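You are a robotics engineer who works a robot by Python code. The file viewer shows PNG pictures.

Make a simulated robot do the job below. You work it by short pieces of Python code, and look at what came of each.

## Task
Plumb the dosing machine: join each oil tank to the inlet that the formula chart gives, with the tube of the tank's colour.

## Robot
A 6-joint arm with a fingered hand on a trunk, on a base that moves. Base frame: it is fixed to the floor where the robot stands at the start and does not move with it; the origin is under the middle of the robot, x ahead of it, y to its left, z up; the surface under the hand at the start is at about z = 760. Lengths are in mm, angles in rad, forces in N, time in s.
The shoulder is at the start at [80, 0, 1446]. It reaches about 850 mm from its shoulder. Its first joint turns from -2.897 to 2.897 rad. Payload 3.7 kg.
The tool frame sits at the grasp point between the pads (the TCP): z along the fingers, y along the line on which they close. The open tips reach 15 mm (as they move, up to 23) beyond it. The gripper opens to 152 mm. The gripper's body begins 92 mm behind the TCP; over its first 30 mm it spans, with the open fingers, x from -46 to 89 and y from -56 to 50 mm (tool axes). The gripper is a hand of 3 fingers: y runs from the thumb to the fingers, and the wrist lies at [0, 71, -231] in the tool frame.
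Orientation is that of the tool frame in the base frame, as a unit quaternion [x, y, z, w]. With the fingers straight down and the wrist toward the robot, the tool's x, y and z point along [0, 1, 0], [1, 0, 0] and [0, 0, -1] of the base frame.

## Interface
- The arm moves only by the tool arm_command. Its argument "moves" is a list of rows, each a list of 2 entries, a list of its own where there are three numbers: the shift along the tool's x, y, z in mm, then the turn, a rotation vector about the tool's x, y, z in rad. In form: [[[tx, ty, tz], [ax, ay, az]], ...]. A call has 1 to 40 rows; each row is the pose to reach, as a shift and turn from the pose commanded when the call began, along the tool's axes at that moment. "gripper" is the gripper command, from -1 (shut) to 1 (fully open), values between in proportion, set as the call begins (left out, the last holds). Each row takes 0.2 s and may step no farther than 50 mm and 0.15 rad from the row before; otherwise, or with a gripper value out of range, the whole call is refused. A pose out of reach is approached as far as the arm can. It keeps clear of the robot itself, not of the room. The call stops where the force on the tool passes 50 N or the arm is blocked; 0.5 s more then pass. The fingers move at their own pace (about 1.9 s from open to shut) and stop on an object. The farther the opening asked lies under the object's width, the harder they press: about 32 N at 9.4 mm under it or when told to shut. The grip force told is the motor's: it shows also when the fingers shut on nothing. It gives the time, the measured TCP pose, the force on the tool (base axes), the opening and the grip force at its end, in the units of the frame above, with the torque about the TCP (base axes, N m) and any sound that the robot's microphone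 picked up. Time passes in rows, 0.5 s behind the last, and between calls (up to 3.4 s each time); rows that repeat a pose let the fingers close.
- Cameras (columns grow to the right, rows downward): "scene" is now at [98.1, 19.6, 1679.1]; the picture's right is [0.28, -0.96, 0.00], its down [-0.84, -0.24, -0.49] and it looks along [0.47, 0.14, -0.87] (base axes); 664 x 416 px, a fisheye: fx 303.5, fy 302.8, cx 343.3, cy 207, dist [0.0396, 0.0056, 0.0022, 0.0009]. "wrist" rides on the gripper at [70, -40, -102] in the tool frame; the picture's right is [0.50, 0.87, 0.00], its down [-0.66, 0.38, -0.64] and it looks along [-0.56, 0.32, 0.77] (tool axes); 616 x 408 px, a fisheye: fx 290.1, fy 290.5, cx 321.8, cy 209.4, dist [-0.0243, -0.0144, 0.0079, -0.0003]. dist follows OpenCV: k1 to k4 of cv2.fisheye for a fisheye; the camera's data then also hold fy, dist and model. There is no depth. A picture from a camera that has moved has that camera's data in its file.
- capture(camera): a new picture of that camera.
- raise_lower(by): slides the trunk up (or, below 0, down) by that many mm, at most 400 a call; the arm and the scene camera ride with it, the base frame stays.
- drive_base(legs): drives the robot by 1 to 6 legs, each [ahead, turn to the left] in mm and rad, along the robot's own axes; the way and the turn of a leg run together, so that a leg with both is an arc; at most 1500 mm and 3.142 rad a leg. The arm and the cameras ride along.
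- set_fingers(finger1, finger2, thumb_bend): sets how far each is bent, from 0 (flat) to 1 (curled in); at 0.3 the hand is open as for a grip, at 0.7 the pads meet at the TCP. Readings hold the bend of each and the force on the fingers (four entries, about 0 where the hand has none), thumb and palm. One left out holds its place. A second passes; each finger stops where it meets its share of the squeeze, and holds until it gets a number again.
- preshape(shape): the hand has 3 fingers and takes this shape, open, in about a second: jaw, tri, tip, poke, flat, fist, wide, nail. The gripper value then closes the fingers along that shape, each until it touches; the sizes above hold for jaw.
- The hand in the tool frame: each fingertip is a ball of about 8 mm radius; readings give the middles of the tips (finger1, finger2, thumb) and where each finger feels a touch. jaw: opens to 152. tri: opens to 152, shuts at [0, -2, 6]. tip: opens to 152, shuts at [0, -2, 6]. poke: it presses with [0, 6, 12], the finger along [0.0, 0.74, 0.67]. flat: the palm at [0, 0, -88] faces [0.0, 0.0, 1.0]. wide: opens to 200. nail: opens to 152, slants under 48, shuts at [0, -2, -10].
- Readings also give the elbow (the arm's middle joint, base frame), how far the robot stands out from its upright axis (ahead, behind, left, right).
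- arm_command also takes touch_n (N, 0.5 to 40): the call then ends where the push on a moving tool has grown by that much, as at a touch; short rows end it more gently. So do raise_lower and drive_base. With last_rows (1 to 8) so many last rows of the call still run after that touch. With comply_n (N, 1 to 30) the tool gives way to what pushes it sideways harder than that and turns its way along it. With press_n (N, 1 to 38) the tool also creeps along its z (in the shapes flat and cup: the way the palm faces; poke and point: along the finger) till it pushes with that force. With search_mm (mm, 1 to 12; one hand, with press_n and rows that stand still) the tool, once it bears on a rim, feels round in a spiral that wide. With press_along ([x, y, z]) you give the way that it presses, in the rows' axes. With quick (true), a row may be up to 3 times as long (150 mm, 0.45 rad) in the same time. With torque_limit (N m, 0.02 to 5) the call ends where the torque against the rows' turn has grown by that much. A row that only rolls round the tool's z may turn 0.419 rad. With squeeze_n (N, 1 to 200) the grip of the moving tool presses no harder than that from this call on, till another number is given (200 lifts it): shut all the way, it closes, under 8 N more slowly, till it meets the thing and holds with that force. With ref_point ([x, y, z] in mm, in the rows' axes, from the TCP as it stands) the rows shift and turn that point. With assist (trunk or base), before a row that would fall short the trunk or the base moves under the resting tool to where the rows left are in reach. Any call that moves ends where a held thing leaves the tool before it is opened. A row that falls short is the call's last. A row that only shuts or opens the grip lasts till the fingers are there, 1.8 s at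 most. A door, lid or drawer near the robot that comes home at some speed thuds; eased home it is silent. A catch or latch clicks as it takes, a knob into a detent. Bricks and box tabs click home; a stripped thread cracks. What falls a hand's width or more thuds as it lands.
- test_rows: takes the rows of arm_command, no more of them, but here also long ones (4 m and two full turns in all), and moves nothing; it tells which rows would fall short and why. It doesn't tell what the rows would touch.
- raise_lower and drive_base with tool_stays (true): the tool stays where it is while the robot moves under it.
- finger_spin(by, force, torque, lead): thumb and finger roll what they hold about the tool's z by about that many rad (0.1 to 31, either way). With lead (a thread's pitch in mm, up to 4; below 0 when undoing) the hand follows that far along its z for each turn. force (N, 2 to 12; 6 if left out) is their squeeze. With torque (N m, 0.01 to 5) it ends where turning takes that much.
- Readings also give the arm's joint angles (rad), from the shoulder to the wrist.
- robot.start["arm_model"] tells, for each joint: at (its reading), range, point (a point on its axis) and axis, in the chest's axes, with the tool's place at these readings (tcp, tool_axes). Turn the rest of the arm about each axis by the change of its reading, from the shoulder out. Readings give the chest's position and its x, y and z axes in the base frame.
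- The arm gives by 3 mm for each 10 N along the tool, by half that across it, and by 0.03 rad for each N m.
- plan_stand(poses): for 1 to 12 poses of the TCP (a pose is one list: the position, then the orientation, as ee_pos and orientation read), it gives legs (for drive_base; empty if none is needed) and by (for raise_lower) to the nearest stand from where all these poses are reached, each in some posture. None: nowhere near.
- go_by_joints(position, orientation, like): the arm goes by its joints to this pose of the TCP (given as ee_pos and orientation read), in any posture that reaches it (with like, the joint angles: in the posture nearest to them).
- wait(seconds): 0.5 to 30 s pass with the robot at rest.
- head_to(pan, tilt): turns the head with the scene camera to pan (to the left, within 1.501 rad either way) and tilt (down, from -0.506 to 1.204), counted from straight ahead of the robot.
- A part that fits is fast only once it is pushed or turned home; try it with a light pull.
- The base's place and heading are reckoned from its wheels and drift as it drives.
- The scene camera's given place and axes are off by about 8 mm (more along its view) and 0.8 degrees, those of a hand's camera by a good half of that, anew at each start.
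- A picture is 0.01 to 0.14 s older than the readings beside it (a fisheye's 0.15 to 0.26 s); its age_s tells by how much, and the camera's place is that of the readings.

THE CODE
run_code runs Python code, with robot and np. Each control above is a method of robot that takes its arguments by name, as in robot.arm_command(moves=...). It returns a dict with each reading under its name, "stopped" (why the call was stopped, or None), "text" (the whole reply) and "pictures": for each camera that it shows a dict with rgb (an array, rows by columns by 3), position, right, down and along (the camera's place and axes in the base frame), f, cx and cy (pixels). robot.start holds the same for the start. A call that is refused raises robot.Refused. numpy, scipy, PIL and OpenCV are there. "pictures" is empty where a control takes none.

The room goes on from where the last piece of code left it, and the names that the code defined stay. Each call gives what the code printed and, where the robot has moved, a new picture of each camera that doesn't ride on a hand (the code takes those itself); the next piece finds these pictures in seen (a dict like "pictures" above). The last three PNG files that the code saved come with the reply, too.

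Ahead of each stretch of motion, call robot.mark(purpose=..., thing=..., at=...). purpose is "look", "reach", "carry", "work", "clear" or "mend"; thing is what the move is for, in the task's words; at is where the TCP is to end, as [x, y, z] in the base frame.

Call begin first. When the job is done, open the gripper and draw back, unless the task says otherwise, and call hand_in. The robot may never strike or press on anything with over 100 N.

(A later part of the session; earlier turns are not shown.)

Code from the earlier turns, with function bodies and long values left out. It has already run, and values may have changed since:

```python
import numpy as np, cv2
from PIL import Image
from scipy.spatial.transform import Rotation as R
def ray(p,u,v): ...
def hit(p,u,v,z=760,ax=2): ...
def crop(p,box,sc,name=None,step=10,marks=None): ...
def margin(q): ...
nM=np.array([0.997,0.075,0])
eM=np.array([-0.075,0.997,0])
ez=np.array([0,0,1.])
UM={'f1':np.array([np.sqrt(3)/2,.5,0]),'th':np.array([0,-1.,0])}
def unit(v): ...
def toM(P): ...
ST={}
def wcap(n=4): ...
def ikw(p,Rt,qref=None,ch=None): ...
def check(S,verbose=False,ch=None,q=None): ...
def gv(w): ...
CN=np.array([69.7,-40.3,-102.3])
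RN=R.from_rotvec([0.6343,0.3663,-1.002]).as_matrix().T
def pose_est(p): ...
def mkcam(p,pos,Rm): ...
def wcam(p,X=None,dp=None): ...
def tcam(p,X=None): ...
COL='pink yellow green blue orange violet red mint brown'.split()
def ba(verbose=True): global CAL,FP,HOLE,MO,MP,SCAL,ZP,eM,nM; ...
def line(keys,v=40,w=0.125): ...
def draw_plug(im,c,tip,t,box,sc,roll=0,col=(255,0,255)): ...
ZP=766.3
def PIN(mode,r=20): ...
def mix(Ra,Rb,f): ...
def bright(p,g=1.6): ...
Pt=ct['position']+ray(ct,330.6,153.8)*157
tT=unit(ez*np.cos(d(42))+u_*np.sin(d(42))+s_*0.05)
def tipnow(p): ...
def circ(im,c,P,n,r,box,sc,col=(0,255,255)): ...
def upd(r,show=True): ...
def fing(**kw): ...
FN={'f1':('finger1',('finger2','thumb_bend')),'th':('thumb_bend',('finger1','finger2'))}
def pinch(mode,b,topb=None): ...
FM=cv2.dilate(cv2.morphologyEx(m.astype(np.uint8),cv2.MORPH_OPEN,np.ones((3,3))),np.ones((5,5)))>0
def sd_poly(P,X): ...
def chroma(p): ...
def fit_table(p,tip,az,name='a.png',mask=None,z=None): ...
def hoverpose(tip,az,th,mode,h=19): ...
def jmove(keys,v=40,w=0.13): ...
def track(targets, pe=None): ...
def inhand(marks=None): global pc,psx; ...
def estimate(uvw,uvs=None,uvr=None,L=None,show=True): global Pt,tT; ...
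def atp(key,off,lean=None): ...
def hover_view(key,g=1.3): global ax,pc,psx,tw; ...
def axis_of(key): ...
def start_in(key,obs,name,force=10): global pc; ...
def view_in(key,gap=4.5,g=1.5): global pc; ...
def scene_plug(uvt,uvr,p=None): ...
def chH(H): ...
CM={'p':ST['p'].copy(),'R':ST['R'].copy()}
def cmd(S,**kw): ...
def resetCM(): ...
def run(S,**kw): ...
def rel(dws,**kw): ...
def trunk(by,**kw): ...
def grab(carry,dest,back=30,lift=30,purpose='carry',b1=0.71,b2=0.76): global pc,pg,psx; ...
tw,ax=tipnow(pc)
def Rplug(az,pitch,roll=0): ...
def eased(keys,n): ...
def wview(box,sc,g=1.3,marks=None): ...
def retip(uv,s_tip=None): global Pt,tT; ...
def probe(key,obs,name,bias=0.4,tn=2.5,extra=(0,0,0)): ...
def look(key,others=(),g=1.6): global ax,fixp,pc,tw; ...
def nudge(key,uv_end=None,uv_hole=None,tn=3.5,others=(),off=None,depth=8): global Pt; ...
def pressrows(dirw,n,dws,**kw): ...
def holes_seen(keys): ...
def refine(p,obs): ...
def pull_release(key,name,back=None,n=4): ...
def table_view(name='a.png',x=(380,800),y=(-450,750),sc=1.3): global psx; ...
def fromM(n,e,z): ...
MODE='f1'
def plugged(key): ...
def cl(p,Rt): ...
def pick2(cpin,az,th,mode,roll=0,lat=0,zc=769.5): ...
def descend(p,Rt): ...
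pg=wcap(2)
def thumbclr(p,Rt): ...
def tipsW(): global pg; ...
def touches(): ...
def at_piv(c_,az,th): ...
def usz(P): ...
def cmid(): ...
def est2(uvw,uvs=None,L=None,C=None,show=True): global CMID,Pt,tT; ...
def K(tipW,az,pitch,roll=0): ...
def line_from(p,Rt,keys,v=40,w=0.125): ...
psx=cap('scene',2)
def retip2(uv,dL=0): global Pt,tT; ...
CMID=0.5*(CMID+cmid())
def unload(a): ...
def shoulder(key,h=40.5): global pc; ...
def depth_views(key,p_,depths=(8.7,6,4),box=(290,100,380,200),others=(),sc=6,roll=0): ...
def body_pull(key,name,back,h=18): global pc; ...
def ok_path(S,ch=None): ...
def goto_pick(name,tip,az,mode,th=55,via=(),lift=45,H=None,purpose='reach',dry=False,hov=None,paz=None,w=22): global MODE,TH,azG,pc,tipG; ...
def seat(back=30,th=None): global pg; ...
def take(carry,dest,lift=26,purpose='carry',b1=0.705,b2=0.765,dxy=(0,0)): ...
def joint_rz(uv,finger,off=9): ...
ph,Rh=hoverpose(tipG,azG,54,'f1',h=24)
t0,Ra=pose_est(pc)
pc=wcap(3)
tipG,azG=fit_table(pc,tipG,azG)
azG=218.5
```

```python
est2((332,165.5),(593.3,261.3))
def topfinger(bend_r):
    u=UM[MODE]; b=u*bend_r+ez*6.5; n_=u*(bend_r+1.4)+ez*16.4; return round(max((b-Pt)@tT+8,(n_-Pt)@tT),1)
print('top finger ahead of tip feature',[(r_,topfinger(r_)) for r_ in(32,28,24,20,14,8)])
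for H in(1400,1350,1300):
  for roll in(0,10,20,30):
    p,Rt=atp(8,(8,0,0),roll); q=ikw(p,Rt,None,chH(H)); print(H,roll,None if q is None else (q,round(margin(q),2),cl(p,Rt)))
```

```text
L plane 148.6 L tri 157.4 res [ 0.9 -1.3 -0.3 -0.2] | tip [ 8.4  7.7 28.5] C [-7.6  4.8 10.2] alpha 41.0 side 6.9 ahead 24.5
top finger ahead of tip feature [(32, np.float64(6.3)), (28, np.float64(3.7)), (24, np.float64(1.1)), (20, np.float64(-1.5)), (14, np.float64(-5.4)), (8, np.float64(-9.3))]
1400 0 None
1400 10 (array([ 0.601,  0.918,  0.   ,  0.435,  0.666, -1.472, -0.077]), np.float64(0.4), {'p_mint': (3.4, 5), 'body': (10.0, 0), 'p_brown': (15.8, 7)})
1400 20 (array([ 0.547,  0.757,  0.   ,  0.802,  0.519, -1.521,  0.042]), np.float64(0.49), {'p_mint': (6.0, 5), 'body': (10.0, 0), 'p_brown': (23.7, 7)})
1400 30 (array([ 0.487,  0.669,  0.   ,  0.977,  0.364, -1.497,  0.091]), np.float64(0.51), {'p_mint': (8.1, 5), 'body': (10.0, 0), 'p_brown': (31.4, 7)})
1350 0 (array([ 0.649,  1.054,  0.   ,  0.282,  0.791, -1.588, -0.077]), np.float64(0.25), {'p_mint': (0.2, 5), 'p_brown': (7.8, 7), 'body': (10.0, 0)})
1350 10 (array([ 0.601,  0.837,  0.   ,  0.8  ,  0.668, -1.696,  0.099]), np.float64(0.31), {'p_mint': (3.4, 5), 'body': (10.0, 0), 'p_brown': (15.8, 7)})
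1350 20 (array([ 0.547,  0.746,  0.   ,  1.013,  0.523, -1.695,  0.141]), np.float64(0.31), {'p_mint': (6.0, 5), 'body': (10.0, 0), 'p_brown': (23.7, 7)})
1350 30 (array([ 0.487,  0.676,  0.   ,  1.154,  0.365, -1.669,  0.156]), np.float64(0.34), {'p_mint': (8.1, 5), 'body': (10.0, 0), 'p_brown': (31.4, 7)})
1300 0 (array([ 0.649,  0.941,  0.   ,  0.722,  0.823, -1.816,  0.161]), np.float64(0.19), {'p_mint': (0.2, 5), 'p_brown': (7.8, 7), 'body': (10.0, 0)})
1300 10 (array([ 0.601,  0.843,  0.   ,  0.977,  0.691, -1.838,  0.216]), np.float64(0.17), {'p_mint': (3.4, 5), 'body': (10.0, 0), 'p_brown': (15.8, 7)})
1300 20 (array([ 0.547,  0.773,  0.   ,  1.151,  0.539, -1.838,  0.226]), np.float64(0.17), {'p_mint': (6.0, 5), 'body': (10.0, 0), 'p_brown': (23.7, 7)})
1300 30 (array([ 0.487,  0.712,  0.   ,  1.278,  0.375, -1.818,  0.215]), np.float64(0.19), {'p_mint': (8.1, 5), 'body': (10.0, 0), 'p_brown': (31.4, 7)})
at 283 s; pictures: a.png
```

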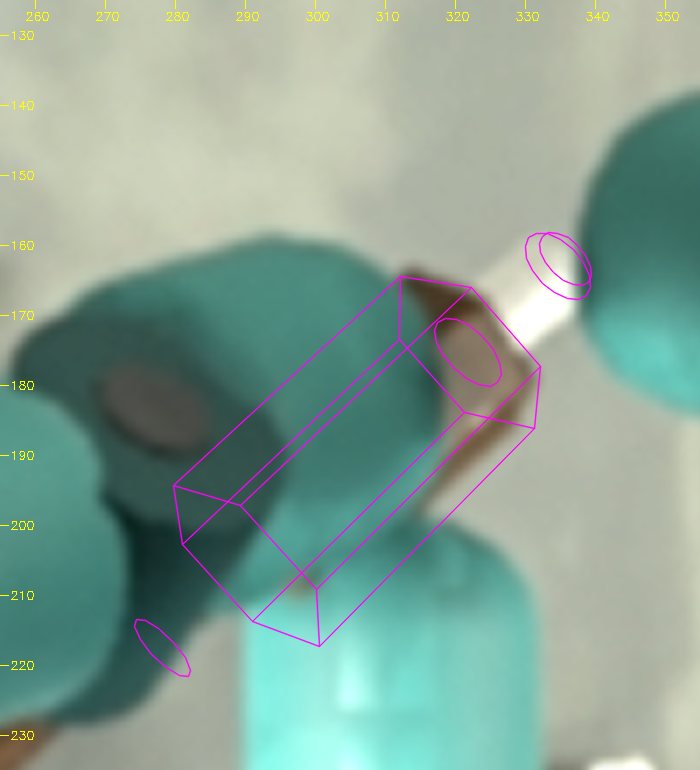

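```python
est2((332,165.5),L=155.5,show=False)
def tips_of(S): return np.array([p+Rt@Pt for p,Rt in S])
p1=ST['p']+[0,0,250]
keys=[K((620,-270,1045),275,0,5),K((700,-150,1010),335,0,15),atp(8,(-48,-12,48),20),atp(8,(-19,-2,17),20),atp(8,(-14,0,0),20)]
S=line_from(p1,ST['R'],keys,v=34,w=0.125); q1=ikw(p1,ST['R'],ST['q'],chH(1350))
check(S,True,ch=chH(1350),q=q1); print(np.linalg.norm(tips_of(S)-HOLE['brown']-[0,0,41],axis=1).round())
```

```text
L plane 148.6 | tip [ 8.2  8.1 29.1] C [-7.6  4.8 10.2] alpha 39.7 side 7.6 ahead 24.9
0 [ 565. -309. 1062.] [ 0.603  0.944  0.     0.931 -0.635 -1.382  2.581] 0.42 176
1 [ 570. -304. 1062.] [ 0.597  0.856  0.     1.122 -0.566 -1.39   2.449] 0.55 175
2 [ 576. -298. 1062.] [ 0.595  0.782  0.     1.275 -0.487 -1.391  2.329] 0.62 175
3 [ 582. -291. 1061.] [ 0.598  0.719  0.     1.404 -0.399 -1.389  2.216] 0.62 178
4 [ 588. -284. 1061.] [ 0.605  0.664  0.     1.514 -0.301 -1.388  2.108] 0.62 177
5 [ 594. -277. 1061.] [ 0.618  0.615  0.     1.607 -0.196 -1.388  2.003] 0.62 177
6 [ 600. -269. 1060.] [ 0.635  0.572  0.     1.684 -0.084 -1.391  1.901] 0.62 170
7 [ 606. -260. 1059.] [ 0.657  0.536  0.     1.746  0.034 -1.396  1.8  ] 0.61 164
8 [ 613. -250. 1059.] [ 0.681  0.505  0.     1.793  0.155 -1.405  1.699] 0.6 158
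9 [ 620. -240. 1058.] [ 0.707  0.48   0.     1.825  0.277 -1.418  1.599] 0.59 154
10 [ 627. -230. 1056.] [ 0.739  0.461  0.     1.842  0.408 -1.436  1.503] 0.57 150
11 [ 633. -219. 1053.] [ 0.774  0.45   0.     1.841  0.544 -1.458  1.41 ] 0.55 148
12 [ 639. -208. 1050.] [ 0.81   0.445  0.     1.822  0.678 -1.487  1.318] 0.52 141
13 [ 644. -197. 1046.] [ 0.843  0.448  0.     1.785  0.805 -1.523  1.225] 0.48 135
14 [ 650. -186. 1042.] [ 0.87   0.459  0.     1.731  0.92  -1.566  1.129] 0.44 129
15 [ 656. -174. 1038.] [ 0.89   0.477  0.     1.662  1.017 -1.617  1.031] 0.39 123
16 [ 662. -162. 1033.] [ 0.899  0.503  0.     1.581  1.091 -1.675  0.928] 0.33 117
17 [ 668. -149. 1027.] [ 0.897  0.535  0.     1.496  1.131 -1.738  0.82 ] 0.27 110
18 [ 675. -136. 1022.] [ 0.88   0.566  0.     1.428  1.125 -1.798  0.715] 0.21 100
19 [ 680. -126. 1019.] [ 0.855  0.59   0.     1.397  1.076 -1.851  0.624] 0.16 93
20 [ 684. -118. 1016.] [ 0.828  0.608  0.     1.387  1.009 -1.897  0.542] 0.11 89
21 [ 688. -111. 1013.] [ 0.798  0.621  0.     1.389  0.931 -1.937  0.465] 0.07 85
22 [ 692. -103. 1011.] [ 0.765  0.63   0.     1.398  0.845 -1.97   0.389] 0.04 80
23 [ 696.  -96. 1007.] [ 0.727  0.636  0.     1.41   0.752 -1.994  0.312] 0.01 75
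24 [ 702.  -87. 1002.] [ 0.682  0.638  0.     1.417  0.65  -2.002  0.236] 0.01 66
25 [721. -72. 986.] [ 0.624  0.646  0.     1.351  0.58  -1.933  0.19 ] 0.07 45
26 [740. -64. 962.] [ 0.589  0.67   0.     1.21   0.556 -1.817  0.152] 0.19 21
27 [745. -62. 946.] [ 0.581  0.671  0.     1.148  0.548 -1.761  0.126] 0.25 6
rows 28 margin 0.01 clear 5.5 dq 0.19 q end [ 0.581  0.671  0.     1.148  0.548 -1.761  0.126]
[306. 300. 293. 285. 276. 267. 257. 246. 234. 221. 208. 195. 181. 167. 153. 139. 126. 113. 103.  97.  93.  91.  90.  89.  87.  84.  81.  79.]
at 283 s; pictures: none, as the robot has not moved
```

```python
def hover_in(key,g=1.3,box=(285,110,375,200)):
    global pc,psx,tw,ax
    pc=wcap(); tw,ax=tipnow(pc); H=HOLE[key]; c=wcam(pc); print('tip-hole n,e,z',np.round([(tw-H)@nM,(tw-H)@eM,(tw-H)[2]],1),'axis n,e,z',np.round([ax@nM,ax@eM,ax[2]],2))
    box=np.array(box); im=crop(bright(pc,g),box,8); a=im.copy(); circ(a,c,H,axis_of(key),4.1,box,8); draw_plug(a,tcam(pc),Pt,tT,box,8)
    Image.fromarray(np.hstack([im,a])).save('a.png'); Image.fromarray(cv2.resize(bright(pc,g)['rgb'],None,fx=1.6,fy=1.6,interpolation=cv2.INTER_CUBIC)).save('b.png')
keys=[K((625,-265,1055),275,0,5),K((705,-150,1005),335,-4,15),atp(8,(-42,-10,42),20),atp(8,(-19,-2,16),20),atp(8,(-15,0,0),20)]
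p1=ST['p']+[0,0,275]; S=line_from(p1,ST['R'],keys,v=34,w=0.125)
if check(S,ch=chH(1375),q=ikw(p1,ST['R'],ST['q'],chH(1375))):
    trunk(275); S=line(keys,v=34,w=0.125); run(S); fing(finger1=0.59); touches(); hover_in(8)
```

```text
rows 28 margin 0.1 clear 5.5 dq 0.19 q end [ 0.582  0.661  0.     1.072  0.541 -1.688  0.08 ]
p[562.9, -311.2, 1086.4] F[0.1, -0.4, -0.3] ff[0.0, 20.9, 21.0]
p[742.6, -60.5, 949.7] F[0.0, -0.2, 0.1] ff[0.0, 20.8, 20.8]
p[742.9, -60.8, 949.6] F[0.0, -0.8, -0.7] ff[0.0, 20.9, 20.9]
1 touch u,s,z [ 0.  -4.5  2.3] | 5.1 world [ 0.8  4.3 -2.5]
2 touch u,s,z [-5.   2.1  7.7] | 9.4 world [ 3.2 -3.5 -8.2]
tip-hole n,e,z [-17.1   0.9   3.4] axis n,e,z [ 1.    0.   -0.01]
at 294 s; pictures: scene, a.png, b.png
```

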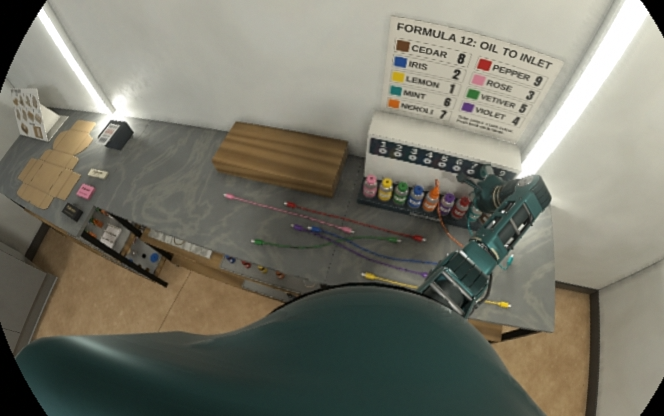

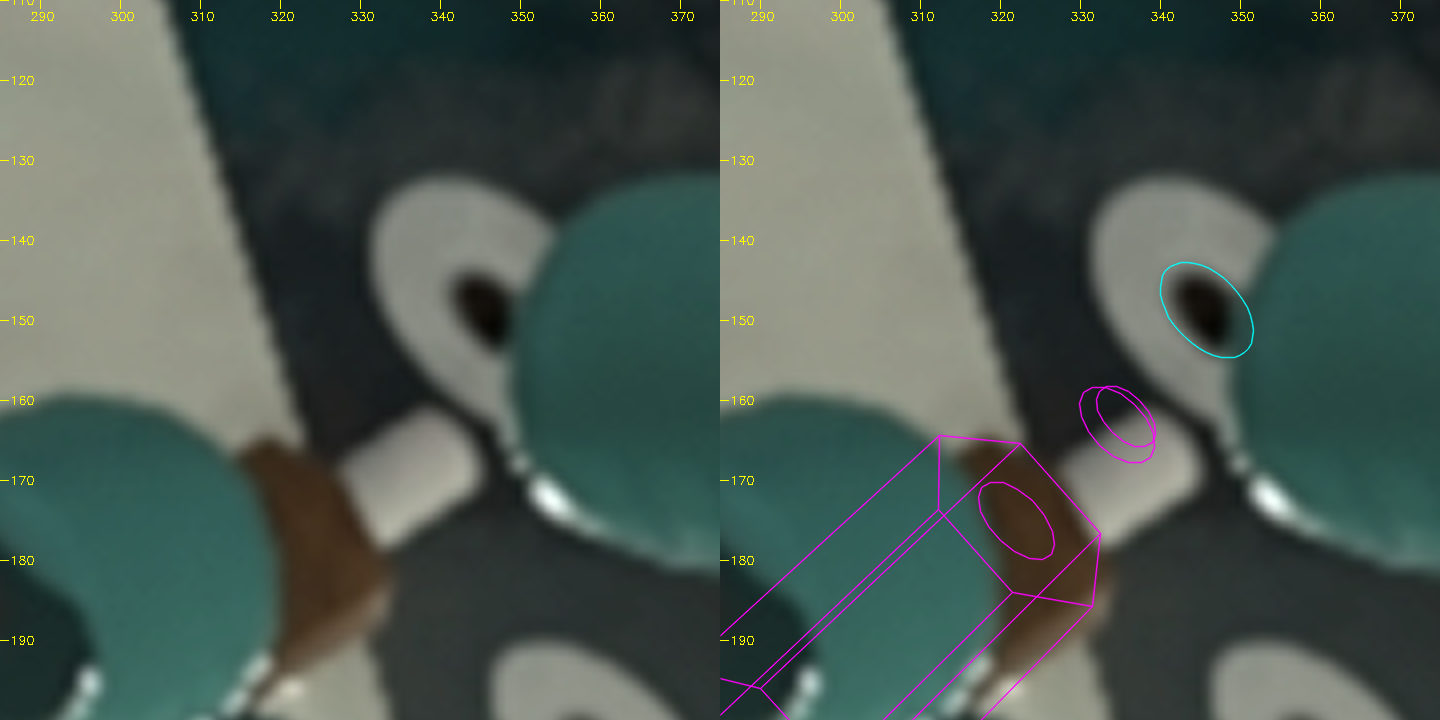

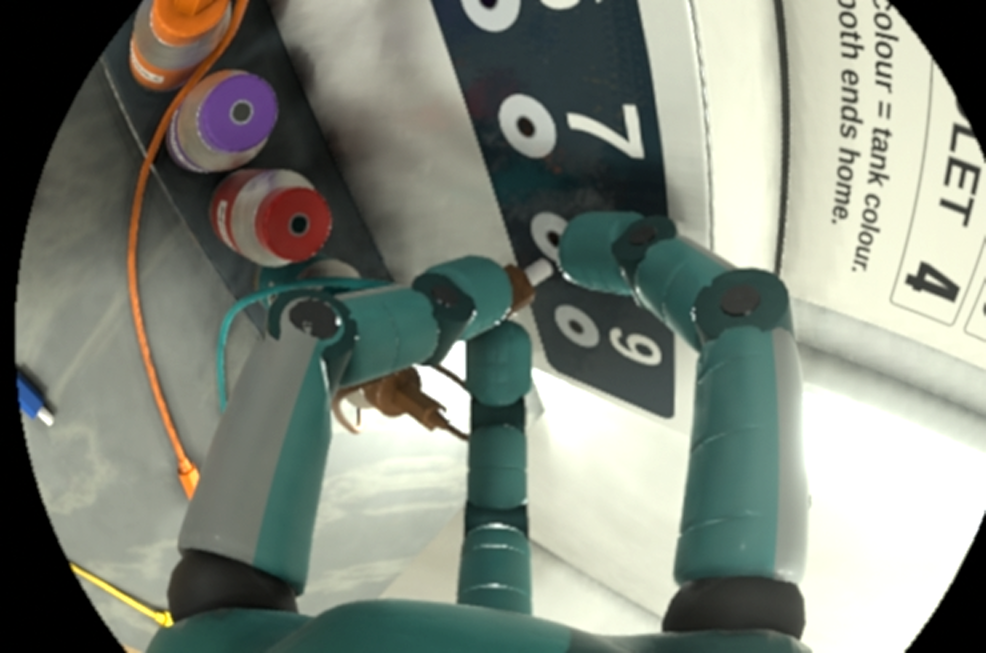

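```python
CMID=0.5*(CMID+cmid())
def retip3(uv,ln=None,box=(300,135,365,205)):
    """tip on the camera ray, at a fixed distance from the finger contacts (nearest to the last estimate), blended with the side plane"""
    global Pt,tT
    ct=tcam(pc); u=UM[MODE]; s=np.cross(ez,u); o=ct['position']; dd=ray(ct,*uv); ln=ln or np.linalg.norm(Pt-CMID)
    Lp=(Pt@s-o@s)/(dd@s); Ls=np.arange(Lp-8,Lp+8,.1); PP=o+Ls[:,None]*dd
    cost=((np.linalg.norm(PP-CMID,axis=1)-ln)/0.7)**2+((PP@s-Pt@s)/1.0)**2; Pt=PP[cost.argmin()]; tT=unit(Pt-CMID)
    print('L',round(Ls[cost.argmin()],1),'plane',round(Lp,1),'tip',usz(Pt),'alpha',round(np.degrees(np.arctan2(tT@u,tT[2])),1),'side',round(np.degrees(np.arcsin(tT@s)),1),'ahead',round(np.linalg.norm(Pt-CMID),1),'was',round(ln,1))
    box=np.array(box); im=crop(bright(pc,1.5),box,10); Image.fromarray(np.hstack([im,draw_plug(im.copy(),ct,Pt,tT,box,10)])).save('a.png')
retip3((337.8,168.3)); print(usz(CMID),[(r_,topfinger(r_)) for r_ in(32,28,24,20,14,8)])
obs=holes_seen([6,7,9]); print(obs)
```

```text
L 152.1 plane 150.2 tip [11.   9.  25.4] alpha 50.1 side 10.2 ahead 24.7 was 25.2
[-7.6  4.6  9.8] [(32, np.float64(10.3)), (28, np.float64(7.3)), (24, np.float64(4.3)), (20, np.float64(1.2)), (14, np.float64(-3.3)), (8, np.float64(-7.8))]
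{7: (np.float64(328.0934532100798), np.float64(78.8482968215778)), 9: (np.float64(359.5644811270412), np.float64(203.81870575260595))}
at 294 s; pictures: a.png
```

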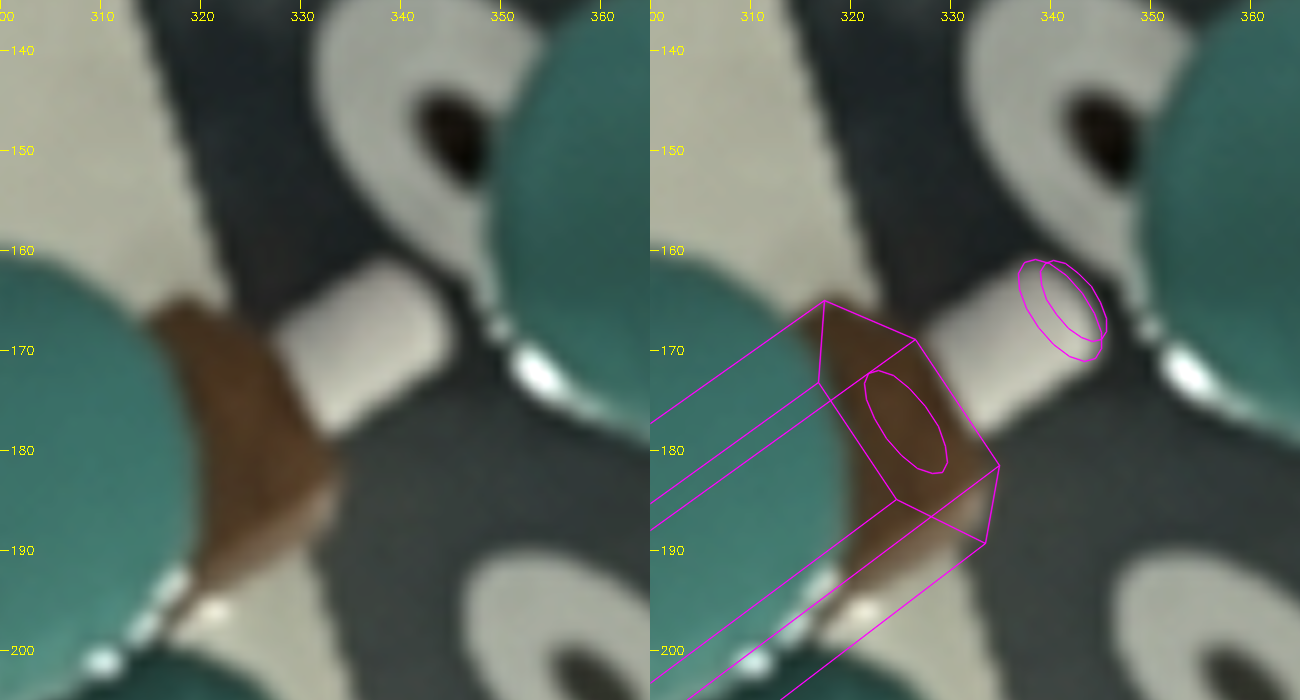

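```python
robot.mark(purpose='work',thing='brown tube into inlet 8',at=atp(8,(8,0,0),20)[0].round().tolist())
fing(finger1=0.71); touches(); print(ST['tips'].tolist()); p_c=wcap(2)
fing(finger1=0.612); touches(); print(ST['tips'].tolist()); pc=wcap(3)
box=(285,125,375,205); Image.fromarray(np.hstack([crop(bright(p_c,1.5),box,8),crop(bright(pc,1.5),box,8)])).save('a.png')
```

```text
p[742.8, -60.7, 949.6] F[-0.3, -0.4, 0.2] ff[0.1, 20.2, 22.2]
1 touch u,s,z [-0.9 -5.3  2.7] | 6.0 world [ 0.4  4.8 -3.6]
2 touch u,s,z [-4.1  1.5  7.8] | 8.9 world [ 3.7 -2.6 -7.7]
[[9.3, 6.1, 6.3], [-14.4, 8.6, 5.2], [-0.1, -3.8, 3.8]]
p[742.9, -60.7, 949.6] F[-0.3, 0.0, 0.2] ff[0.0, 20.7, 20.8]
1 touch u,s,z [ 0.9 -3.4  3.1] | 4.7 world [ 2.2  3.6 -2.2]
2 touch u,s,z [-4.8  1.4  7.7] | 9.2 world [ 3.2 -2.8 -8.2]
[[21.8, 13.6, 6.0], [-14.4, 8.6, 5.2], [-0.1, -3.8, 3.8]]
at 296 s; pictures: scene, a.png
```

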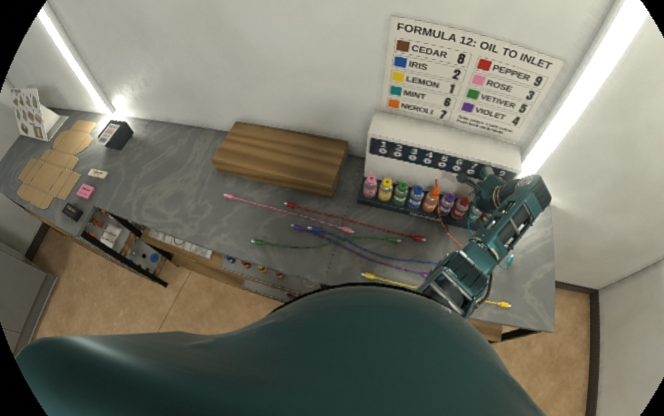

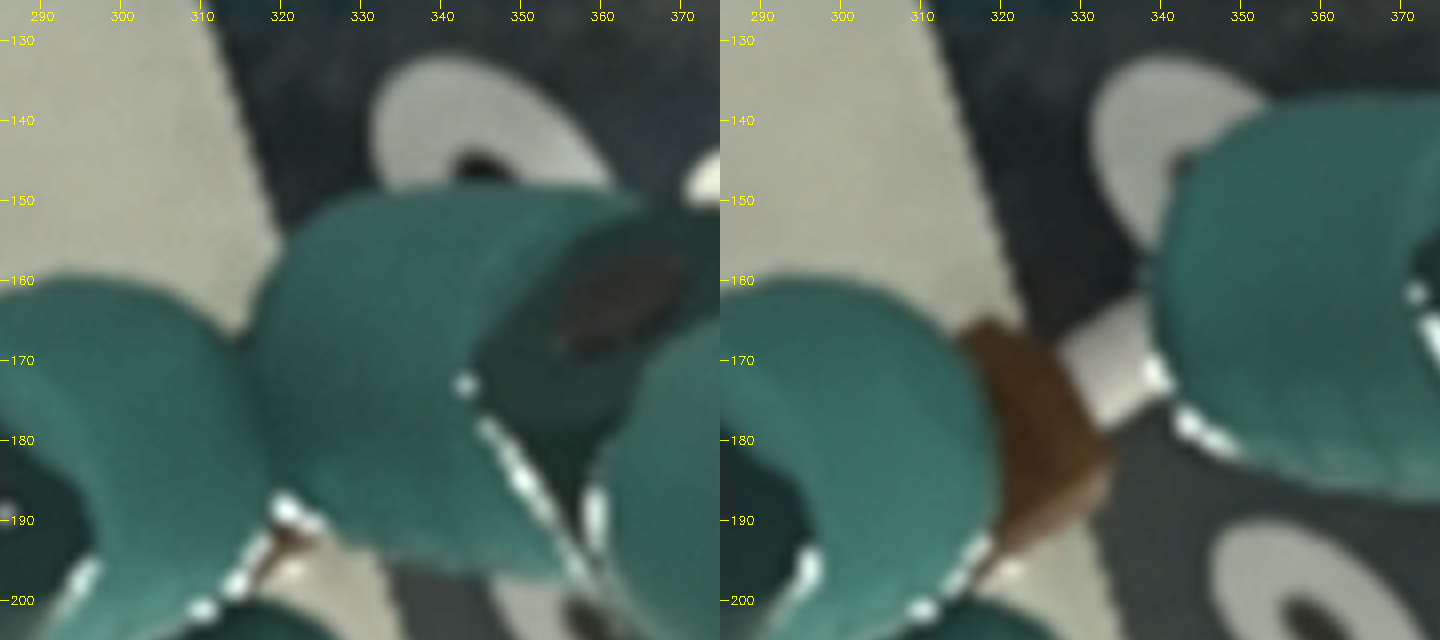

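```python
Pt=Pt-ray(tcam(pc),337.8,168.3)*0.7; tT=unit(Pt-CMID)
def aim(key,others,Rn=None):
    t,Rt=refine(pc,holes_seen(others)); a=axis_of(key); H=HOLE[key]; E=t+Rt@(Pt+3.3*tT); h=(H-E)@a; off=(H-E)-a*h; axw=Rt@tT
    print('end gap',round(h,1),'off e,z' if key not in COL else 'off n,e',np.round([off@eM,off[2]] if key not in COL else [off@nM,off@eM],1),'misalign',round(np.degrees(np.arccos(axw@a)),1)); return t,Rt,h,off
def standoff(key,others,gap=3.5,frac=0.4):
    global pc
    t,Rt,h,off=aim(key,others); a=axis_of(key); Rn=R.from_rotvec(np.cross(Rt@tT,a)*frac).as_matrix()@Rt; PE=Pt+3.3*tT
    resetCM(); dp=CM['p']-t; dR=CM['R']@Rt.T; E0=t+Rt@PE; T=[]
    for k,m in((.3,.12),(.7,.4),(1,.72),(1,.93),(1,1)):
        Rk=mix(Rt,Rn,k); T.append((E0+off*k+a*(h-gap)*m-Rk@PE+dp,dR@Rk))
    cmd(T,touch_n=2.5); pc=wcap(3); return aim(key,others)
fing(finger1=0.645)
t,Rt,h,off=standoff(8,[6,7,9])
box=(285,125,375,205); im=crop(bright(pc,1.5),box,8); Image.fromarray(np.hstack([im,draw_plug(im.copy(),tcam(pc),Pt,tT,np.array(box),8)])).save('a.png')
```

```text
p[742.9, -60.7, 949.6] F[0.3, 0.2, -0.9] ff[0.1, 20.6, 20.6]
pose fix [-0.4  0.5 -0.2]
end gap 15.6 off e,z [-2. -9.] misalign 11.2
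p[756.3, -61.6, 940.5] F[-0.1, 0.3, -0.2] ff[0.0, 20.7, 20.6]
pose fix [-1.   0.4 -0.2]
end gap 3.3 off e,z [0.9 1. ] misalign 7.1
at 298 s; pictures: scene, a.png
```

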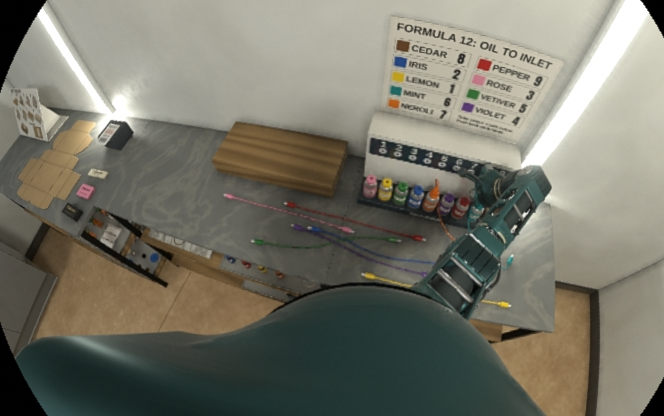

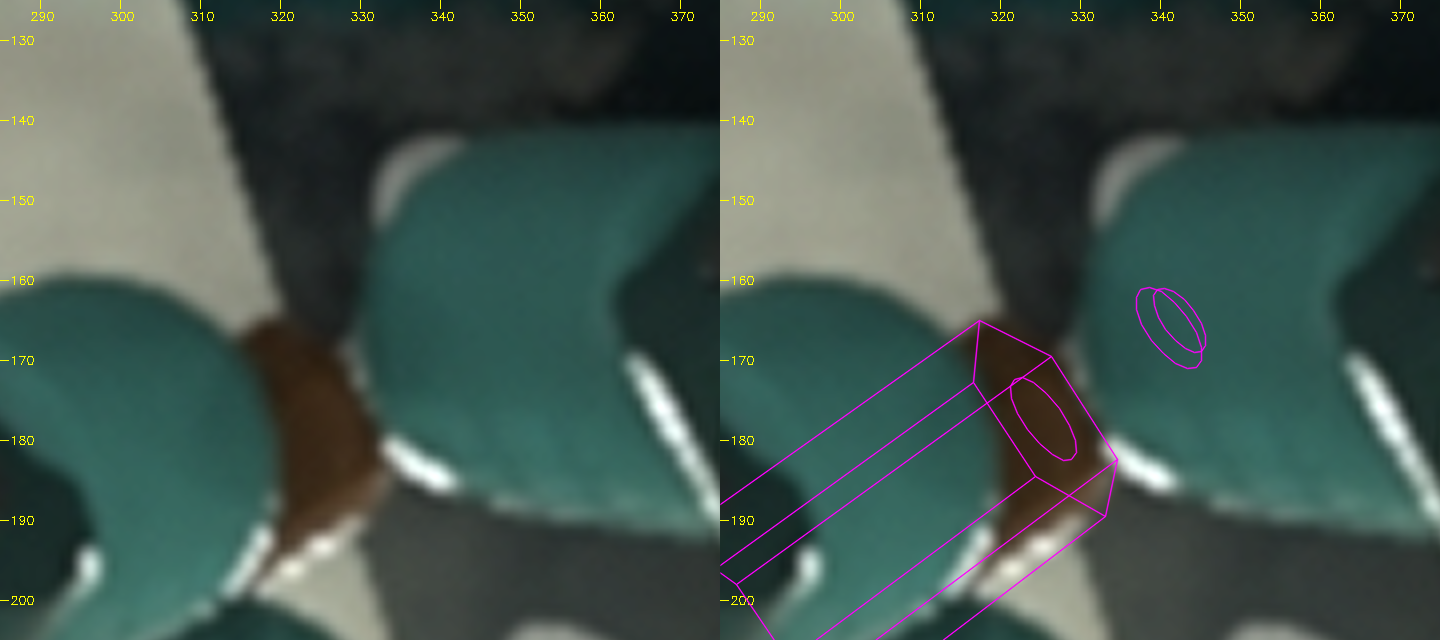

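```python
def feed(key,others,off,h,depth=4.5,tn=2.5,box=(285,125,375,205),back=0):
    global pc
    a=axis_of(key); resetCM()
    rows=([off*.4-a*back,off*1.1-a*back] if back else [off*.7+a*.4])+[off+a*k for k in np.arange(0 if back else 1.2,h+depth+.1,0.9)]
    r=rel(rows,touch_n=tn); touches(); pc=wcap(3); res=aim(key,others)
    box=np.array(box); im=crop(bright(pc,1.5),box,8); t,Rt=res[:2]; c=mkcam(pc,t+Rt@(CN+CAL[:3]),Rt@RN@R.from_rotvec(CAL[3:6]).as_matrix())
    im2=draw_plug(im.copy(),tcam(pc),Pt,tT,box,8); circ(im2,c,HOLE[key],a,4.1,box,8); Image.fromarray(np.hstack([im,im2])).save('a.png'); return res
t,Rt,h,off=feed(8,[6,7,9],off,h)
```

```text
p[756.1, -61.8, 941.0] F[-0.9, 0.2, 0.1] ff[0.0, 21.2, 21.0] STOP in row 3: the force on the tool changed by as much as was aske
1 touch u,s,z [ 1.  -2.9  4.6] | 5.5 world [ 3.3  3.1 -3.2]
2 touch u,s,z [-5.4  1.7  8.5] | 10.2 world [ 2.8 -3.3 -9.2]
pose fix [-0.1  0.8  0.3]
end gap 2.0 off e,z [-0.5  1. ] misalign 7.1
at 299 s; pictures: scene, a.png
```

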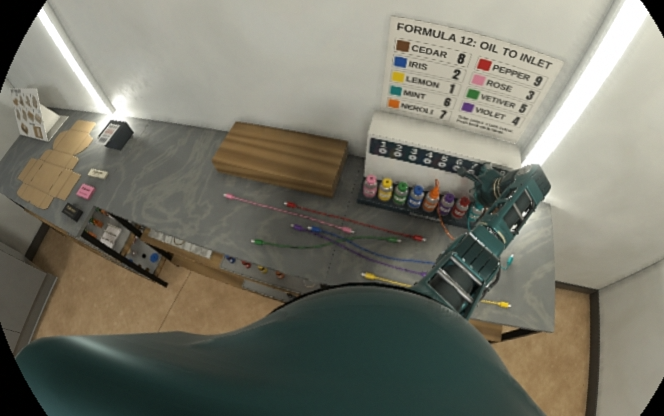

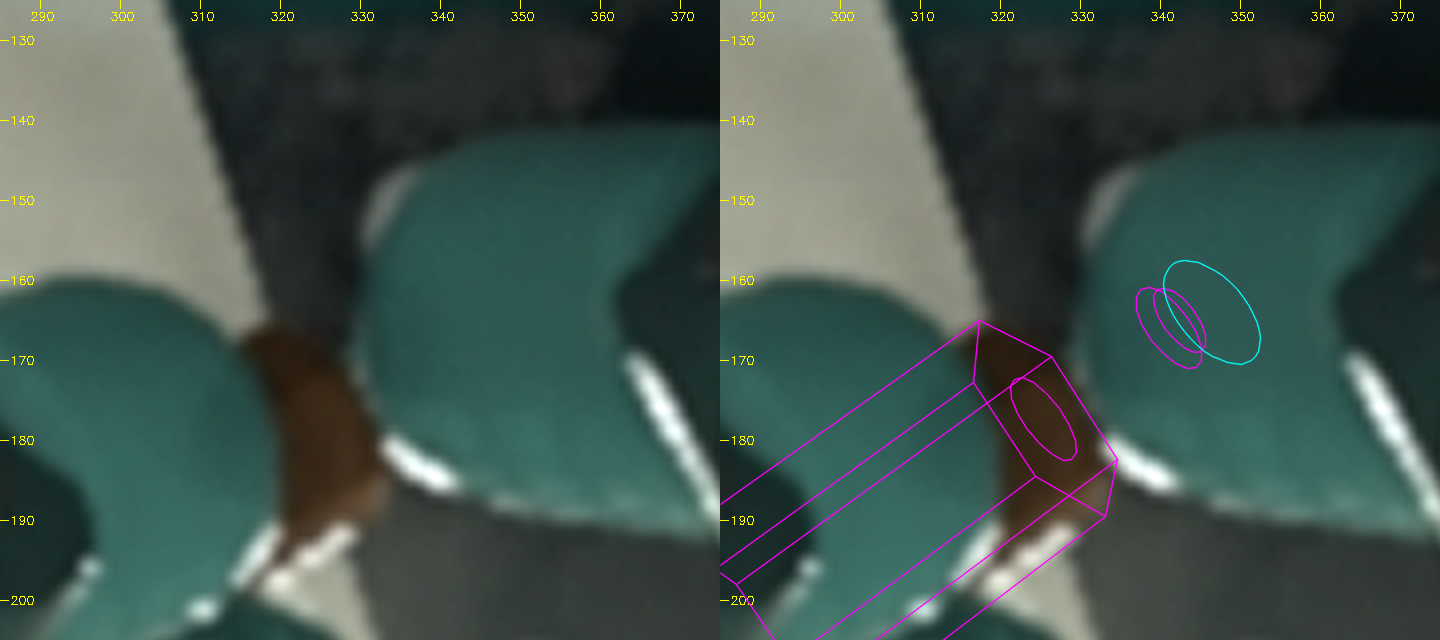

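```python
def fix_depth(key,t,Rt,h,gap=0.4):
    global Pt,tT
    dd=unit(Pt-tcam(pc)['position']); dL=(h-gap)/((Rt@dd)@axis_of(key)); Pt=Pt+dd*dL; tT=unit(Pt-CMID); u=UM[MODE]
    print('dL',round(dL,1),'LOS n,e,z',np.round([(Rt@dd)@nM,(Rt@dd)@eM,(Rt@dd)[2]],2),'tip',usz(Pt),'alpha',round(np.degrees(np.arctan2(tT@u,tT[2])),1),'side',round(np.degrees(np.arcsin(tT@np.cross(ez,u))),1),'ahead',round(np.linalg.norm(Pt-CMID),1))
fix_depth(8,t,Rt,h,0.6)
t,Rt,h,off=aim(8,[6,7,9])
```

```text
dL 2.8 LOS n,e,z [ 0.52 -0.58 -0.63] tip [10.6 10.  27.2] alpha 46.3 side 12.1 ahead 25.7
pose fix [-0.1  0.8  0.3]
end gap 0.6 off e,z [1.3 3. ] misalign 4.2
at 299 s; pictures: none, as the robot has not moved
```

```python
t,Rt,h,off=feed(8,[6,7,9],off,h,depth=5,back=1.2)
```

```text
p[756.9, -59.3, 945.5] F[-2.8, -0.7, -0.8] ff[0.0, 20.9, 21.1]
1 touch u,s,z [-0.4 -3.   4.3] | 5.3 world [ 2.1  2.8 -3.9]
2 touch u,s,z [-4.7  1.7  7.9] | 9.3 world [ 2.8 -3.  -8.4]
pose fix [0.1 1.  0.7]
end gap -1.7 off e,z [-0.9 -0.6] misalign 4.3
at 302 s; pictures: scene, a.png
```

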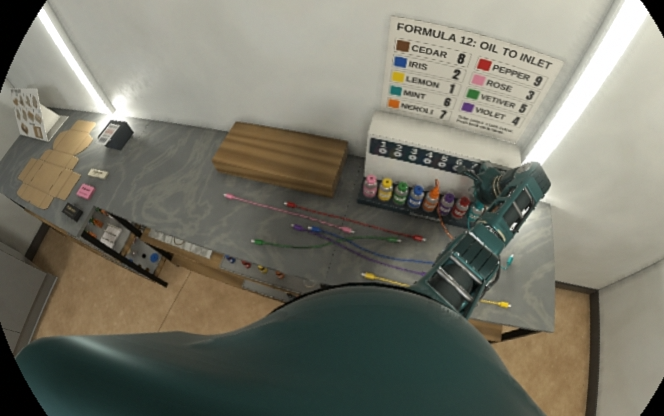

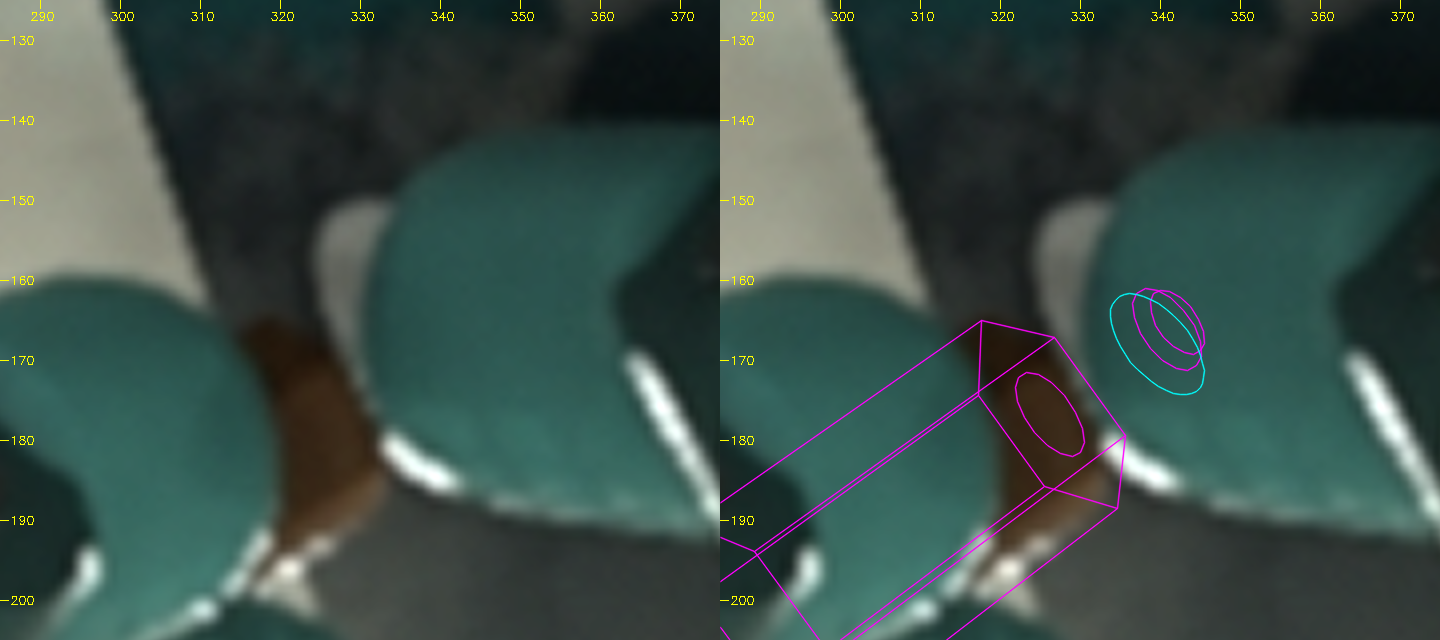

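```python
fing(finger1=0.72); print(ST['tips'].tolist())
resetCM(); r=rel([nM*k+np.array([0,-0.4,0]) for k in(1,2,3,4,5)],touch_n=4); touches(); pc=wcap(3); t,Rt,h,off=aim(8,[6,7,9])
Image.fromarray(crop(bright(pc,1.5),(270,110,390,230),7)).save('a.png')
```

```text
p[758.2, -59.2, 944.5] F[-1.8, 0.1, -0.8] ff[0.0, 20.4, 22.6]
[[9.3, 5.2, 6.1], [-14.6, 8.2, 4.4], [-0.1, -3.8, 3.8]]
p[759.8, -59.1, 944.8] F[-2.6, -0.7, -0.8] ff[0.0, 20.3, 22.5] STOP in row 5: the force on the tool changed by as much as was aske
1 touch u,s,z [-0.1 -4.6  4.5] | 6.4 world [ 2.1  4.3 -4.3]
2 touch u,s,z [-3.2  1.   7.1] | 7.9 world [ 3.1 -2.  -6.9]
pose fix [-0.5  1.   0.2]
end gap -3.6 off e,z [-1.1 -0.7] misalign 4.1
at 304 s; pictures: scene, a.png
```

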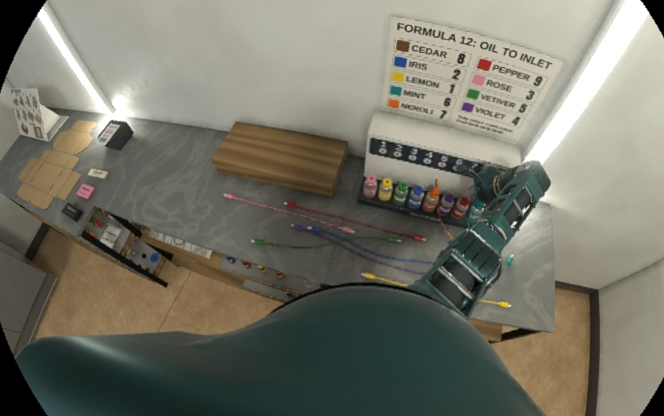

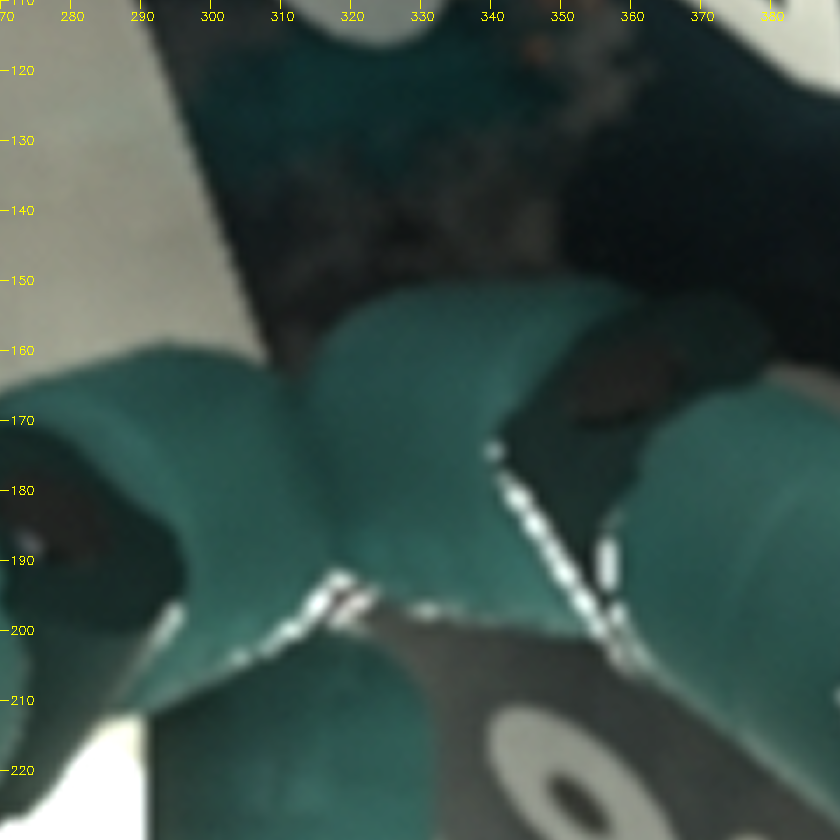

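```python
def Fm(): 
    F=np.array(ST['r']['wrist_force']); return np.round([F@nM,F@eM,F[2]],1)
resetCM(); p_b=ST['p'].copy()
r=pressrows(nM,12,[np.array([0,-0.3,0.3])*min(1,k/3) for k in range(1,8)]); touches(); print('moved n,e,z',(toM(ST['p'])-toM(p_b)).round(1),'F',Fm()); pc=wcap(2); t,Rt,h,off=aim(8,[6,7,9])
```

```text
p[763.0, -59.0, 945.3] F[-10.9, -0.9, 1.5] ff[0.0, 18.7, 21.4]
1 touch u,s,z [-0.4 -4.4  4.7] | 6.4 world [ 2.   4.  -4.6]
2 touch u,s,z [-3.   1.5  5.4] | 6.4 world [ 2.1 -2.4 -5.5]
moved n,e,z [ 3.2 -0.2  0.5] F [-10.9   0.    1.5]
pose fix [-0.6  0.9  0.7]
end gap -6.6 off e,z [ 0.1 -1.3] misalign 4.2
at 306 s; pictures: scene
```

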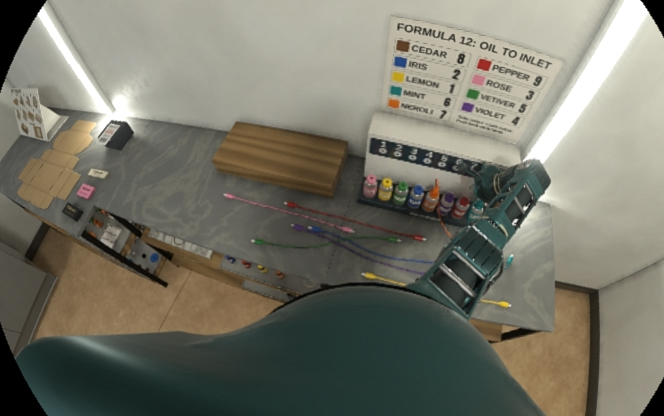

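```python
resetCM(); p_b=ST['p'].copy()
r=pressrows(nM,21,[np.array([0,0,0.5])*min(1,k/3) for k in range(1,9)]); touches(); print('moved n,e,z',(toM(ST['p'])-toM(p_b)).round(1),'F',Fm()); pc=wcap(2); t,Rt,h,off=aim(8,[6,7,9])
Image.fromarray(crop(bright(pc,1.5),(240,110,390,260),6)).save('a.png')
```

```text
p[766.2, -60.2, 945.9] F[-6.8, -0.7, 1.7] ff[5.2, 17.4, 0.0] STOP in row 7: the held thing left the tool; the commanded pose is 
0 touch u,s,z [22.6  2.3 -7.3] | 23.8 world [10.5  4.9 20.9]
1 touch u,s,z [ 0.  -5.3  4. ] | 6.7 world [ 1.7  5.1 -4. ]
moved n,e,z [ 3.1 -1.5  0.6] F [-6.8 -0.1  1.7]
pose fix [0.1 0.6 1.2]
end gap -11.0 off e,z [ 0.9 -3. ] misalign 4.2
at 307 s; pictures: scene, a.png
```

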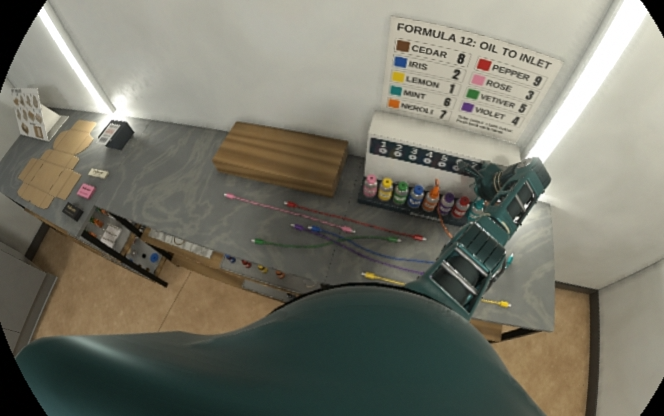

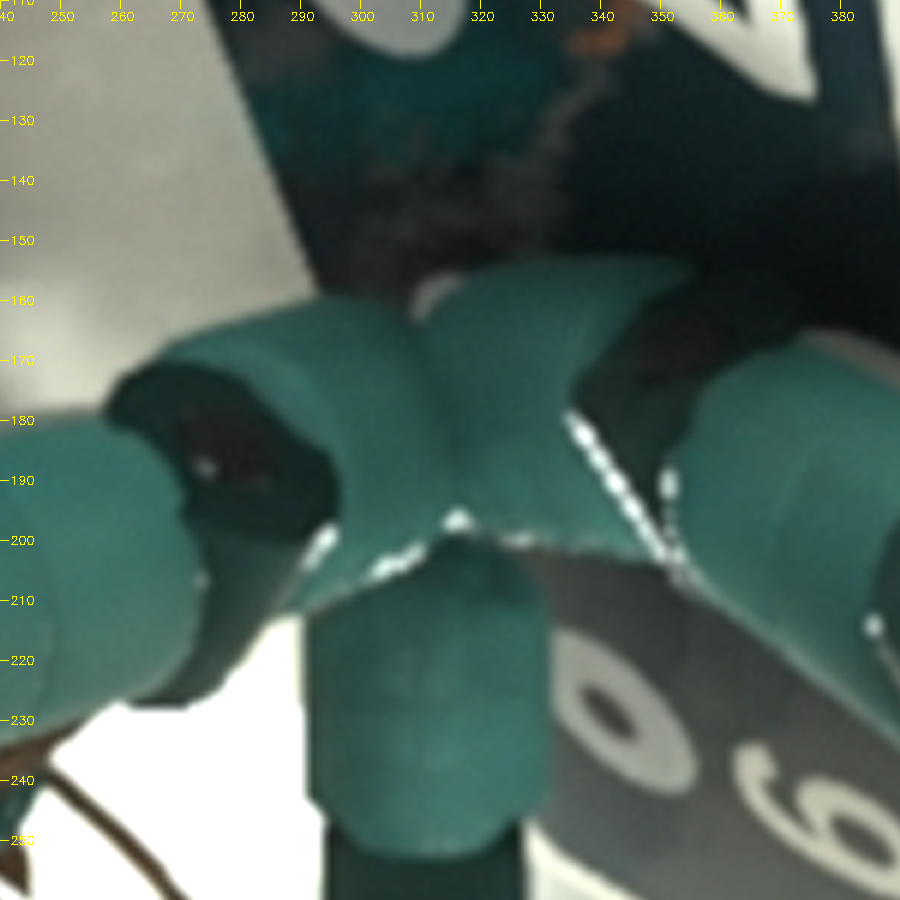

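```python
def to_shoulder(key,others=(),h=40.0,top=None):
    global pc
    a=axis_of(key); unload(a); pinch(MODE,0.64)
    pc=wcap(2); t,Rt=refine(pc,holes_seen(others)) if others else pose_est(pc); mid=PIN(MODE,9.5)
    goal=HOLE[key]-a*h-Rt@mid; dv=goal-t; print('move n,e,z',np.round([dv@nM,dv@eM,dv[2]],1)); resetCM()
    ax_=a*(dv@a); rel([ax_*k+(dv-ax_)*k*k for k in(.2,.55,.87,1)]); touches()
    if top: fing(**{FN[MODE][0]:top})
    pc=wcap(3); Image.fromarray(depth_views(key,pc,(8.7,6,4),box=(280,105,380,215),others=holes_seen(others) if others else (),sc=5)).save('a.png')
to_shoulder(8,[6,7,9],top=0.62)
```

```text
p[766.8, -60.1, 946.1] F[2.0, 0.4, 4.1] ff[0.3, 18.2, 0.0]
p[763.8, -61.1, 945.8] F[-1.5, -1.5, 1.1] ff[2.6, 0.2, 0.0]
pose fix [-0.5  1.   0.4]
move n,e,z [-18.   -5.6  -3.2]
p[750.2, -64.6, 944.8] F[1.6, 1.8, 5.0] ff[5.4, 0.0, 0.1]
0 touch u,s,z [-1.3  1.2 10. ] | 10.2 world [ 6.6 -1.5 -7.6]
p[747.9, -66.4, 940.9] F[-0.4, 0.4, 0.3] ff[0.0, 0.1, 0.1]
pose fix [-0.6  0.7  0.2]
at 312 s; pictures: scene, a.png
```

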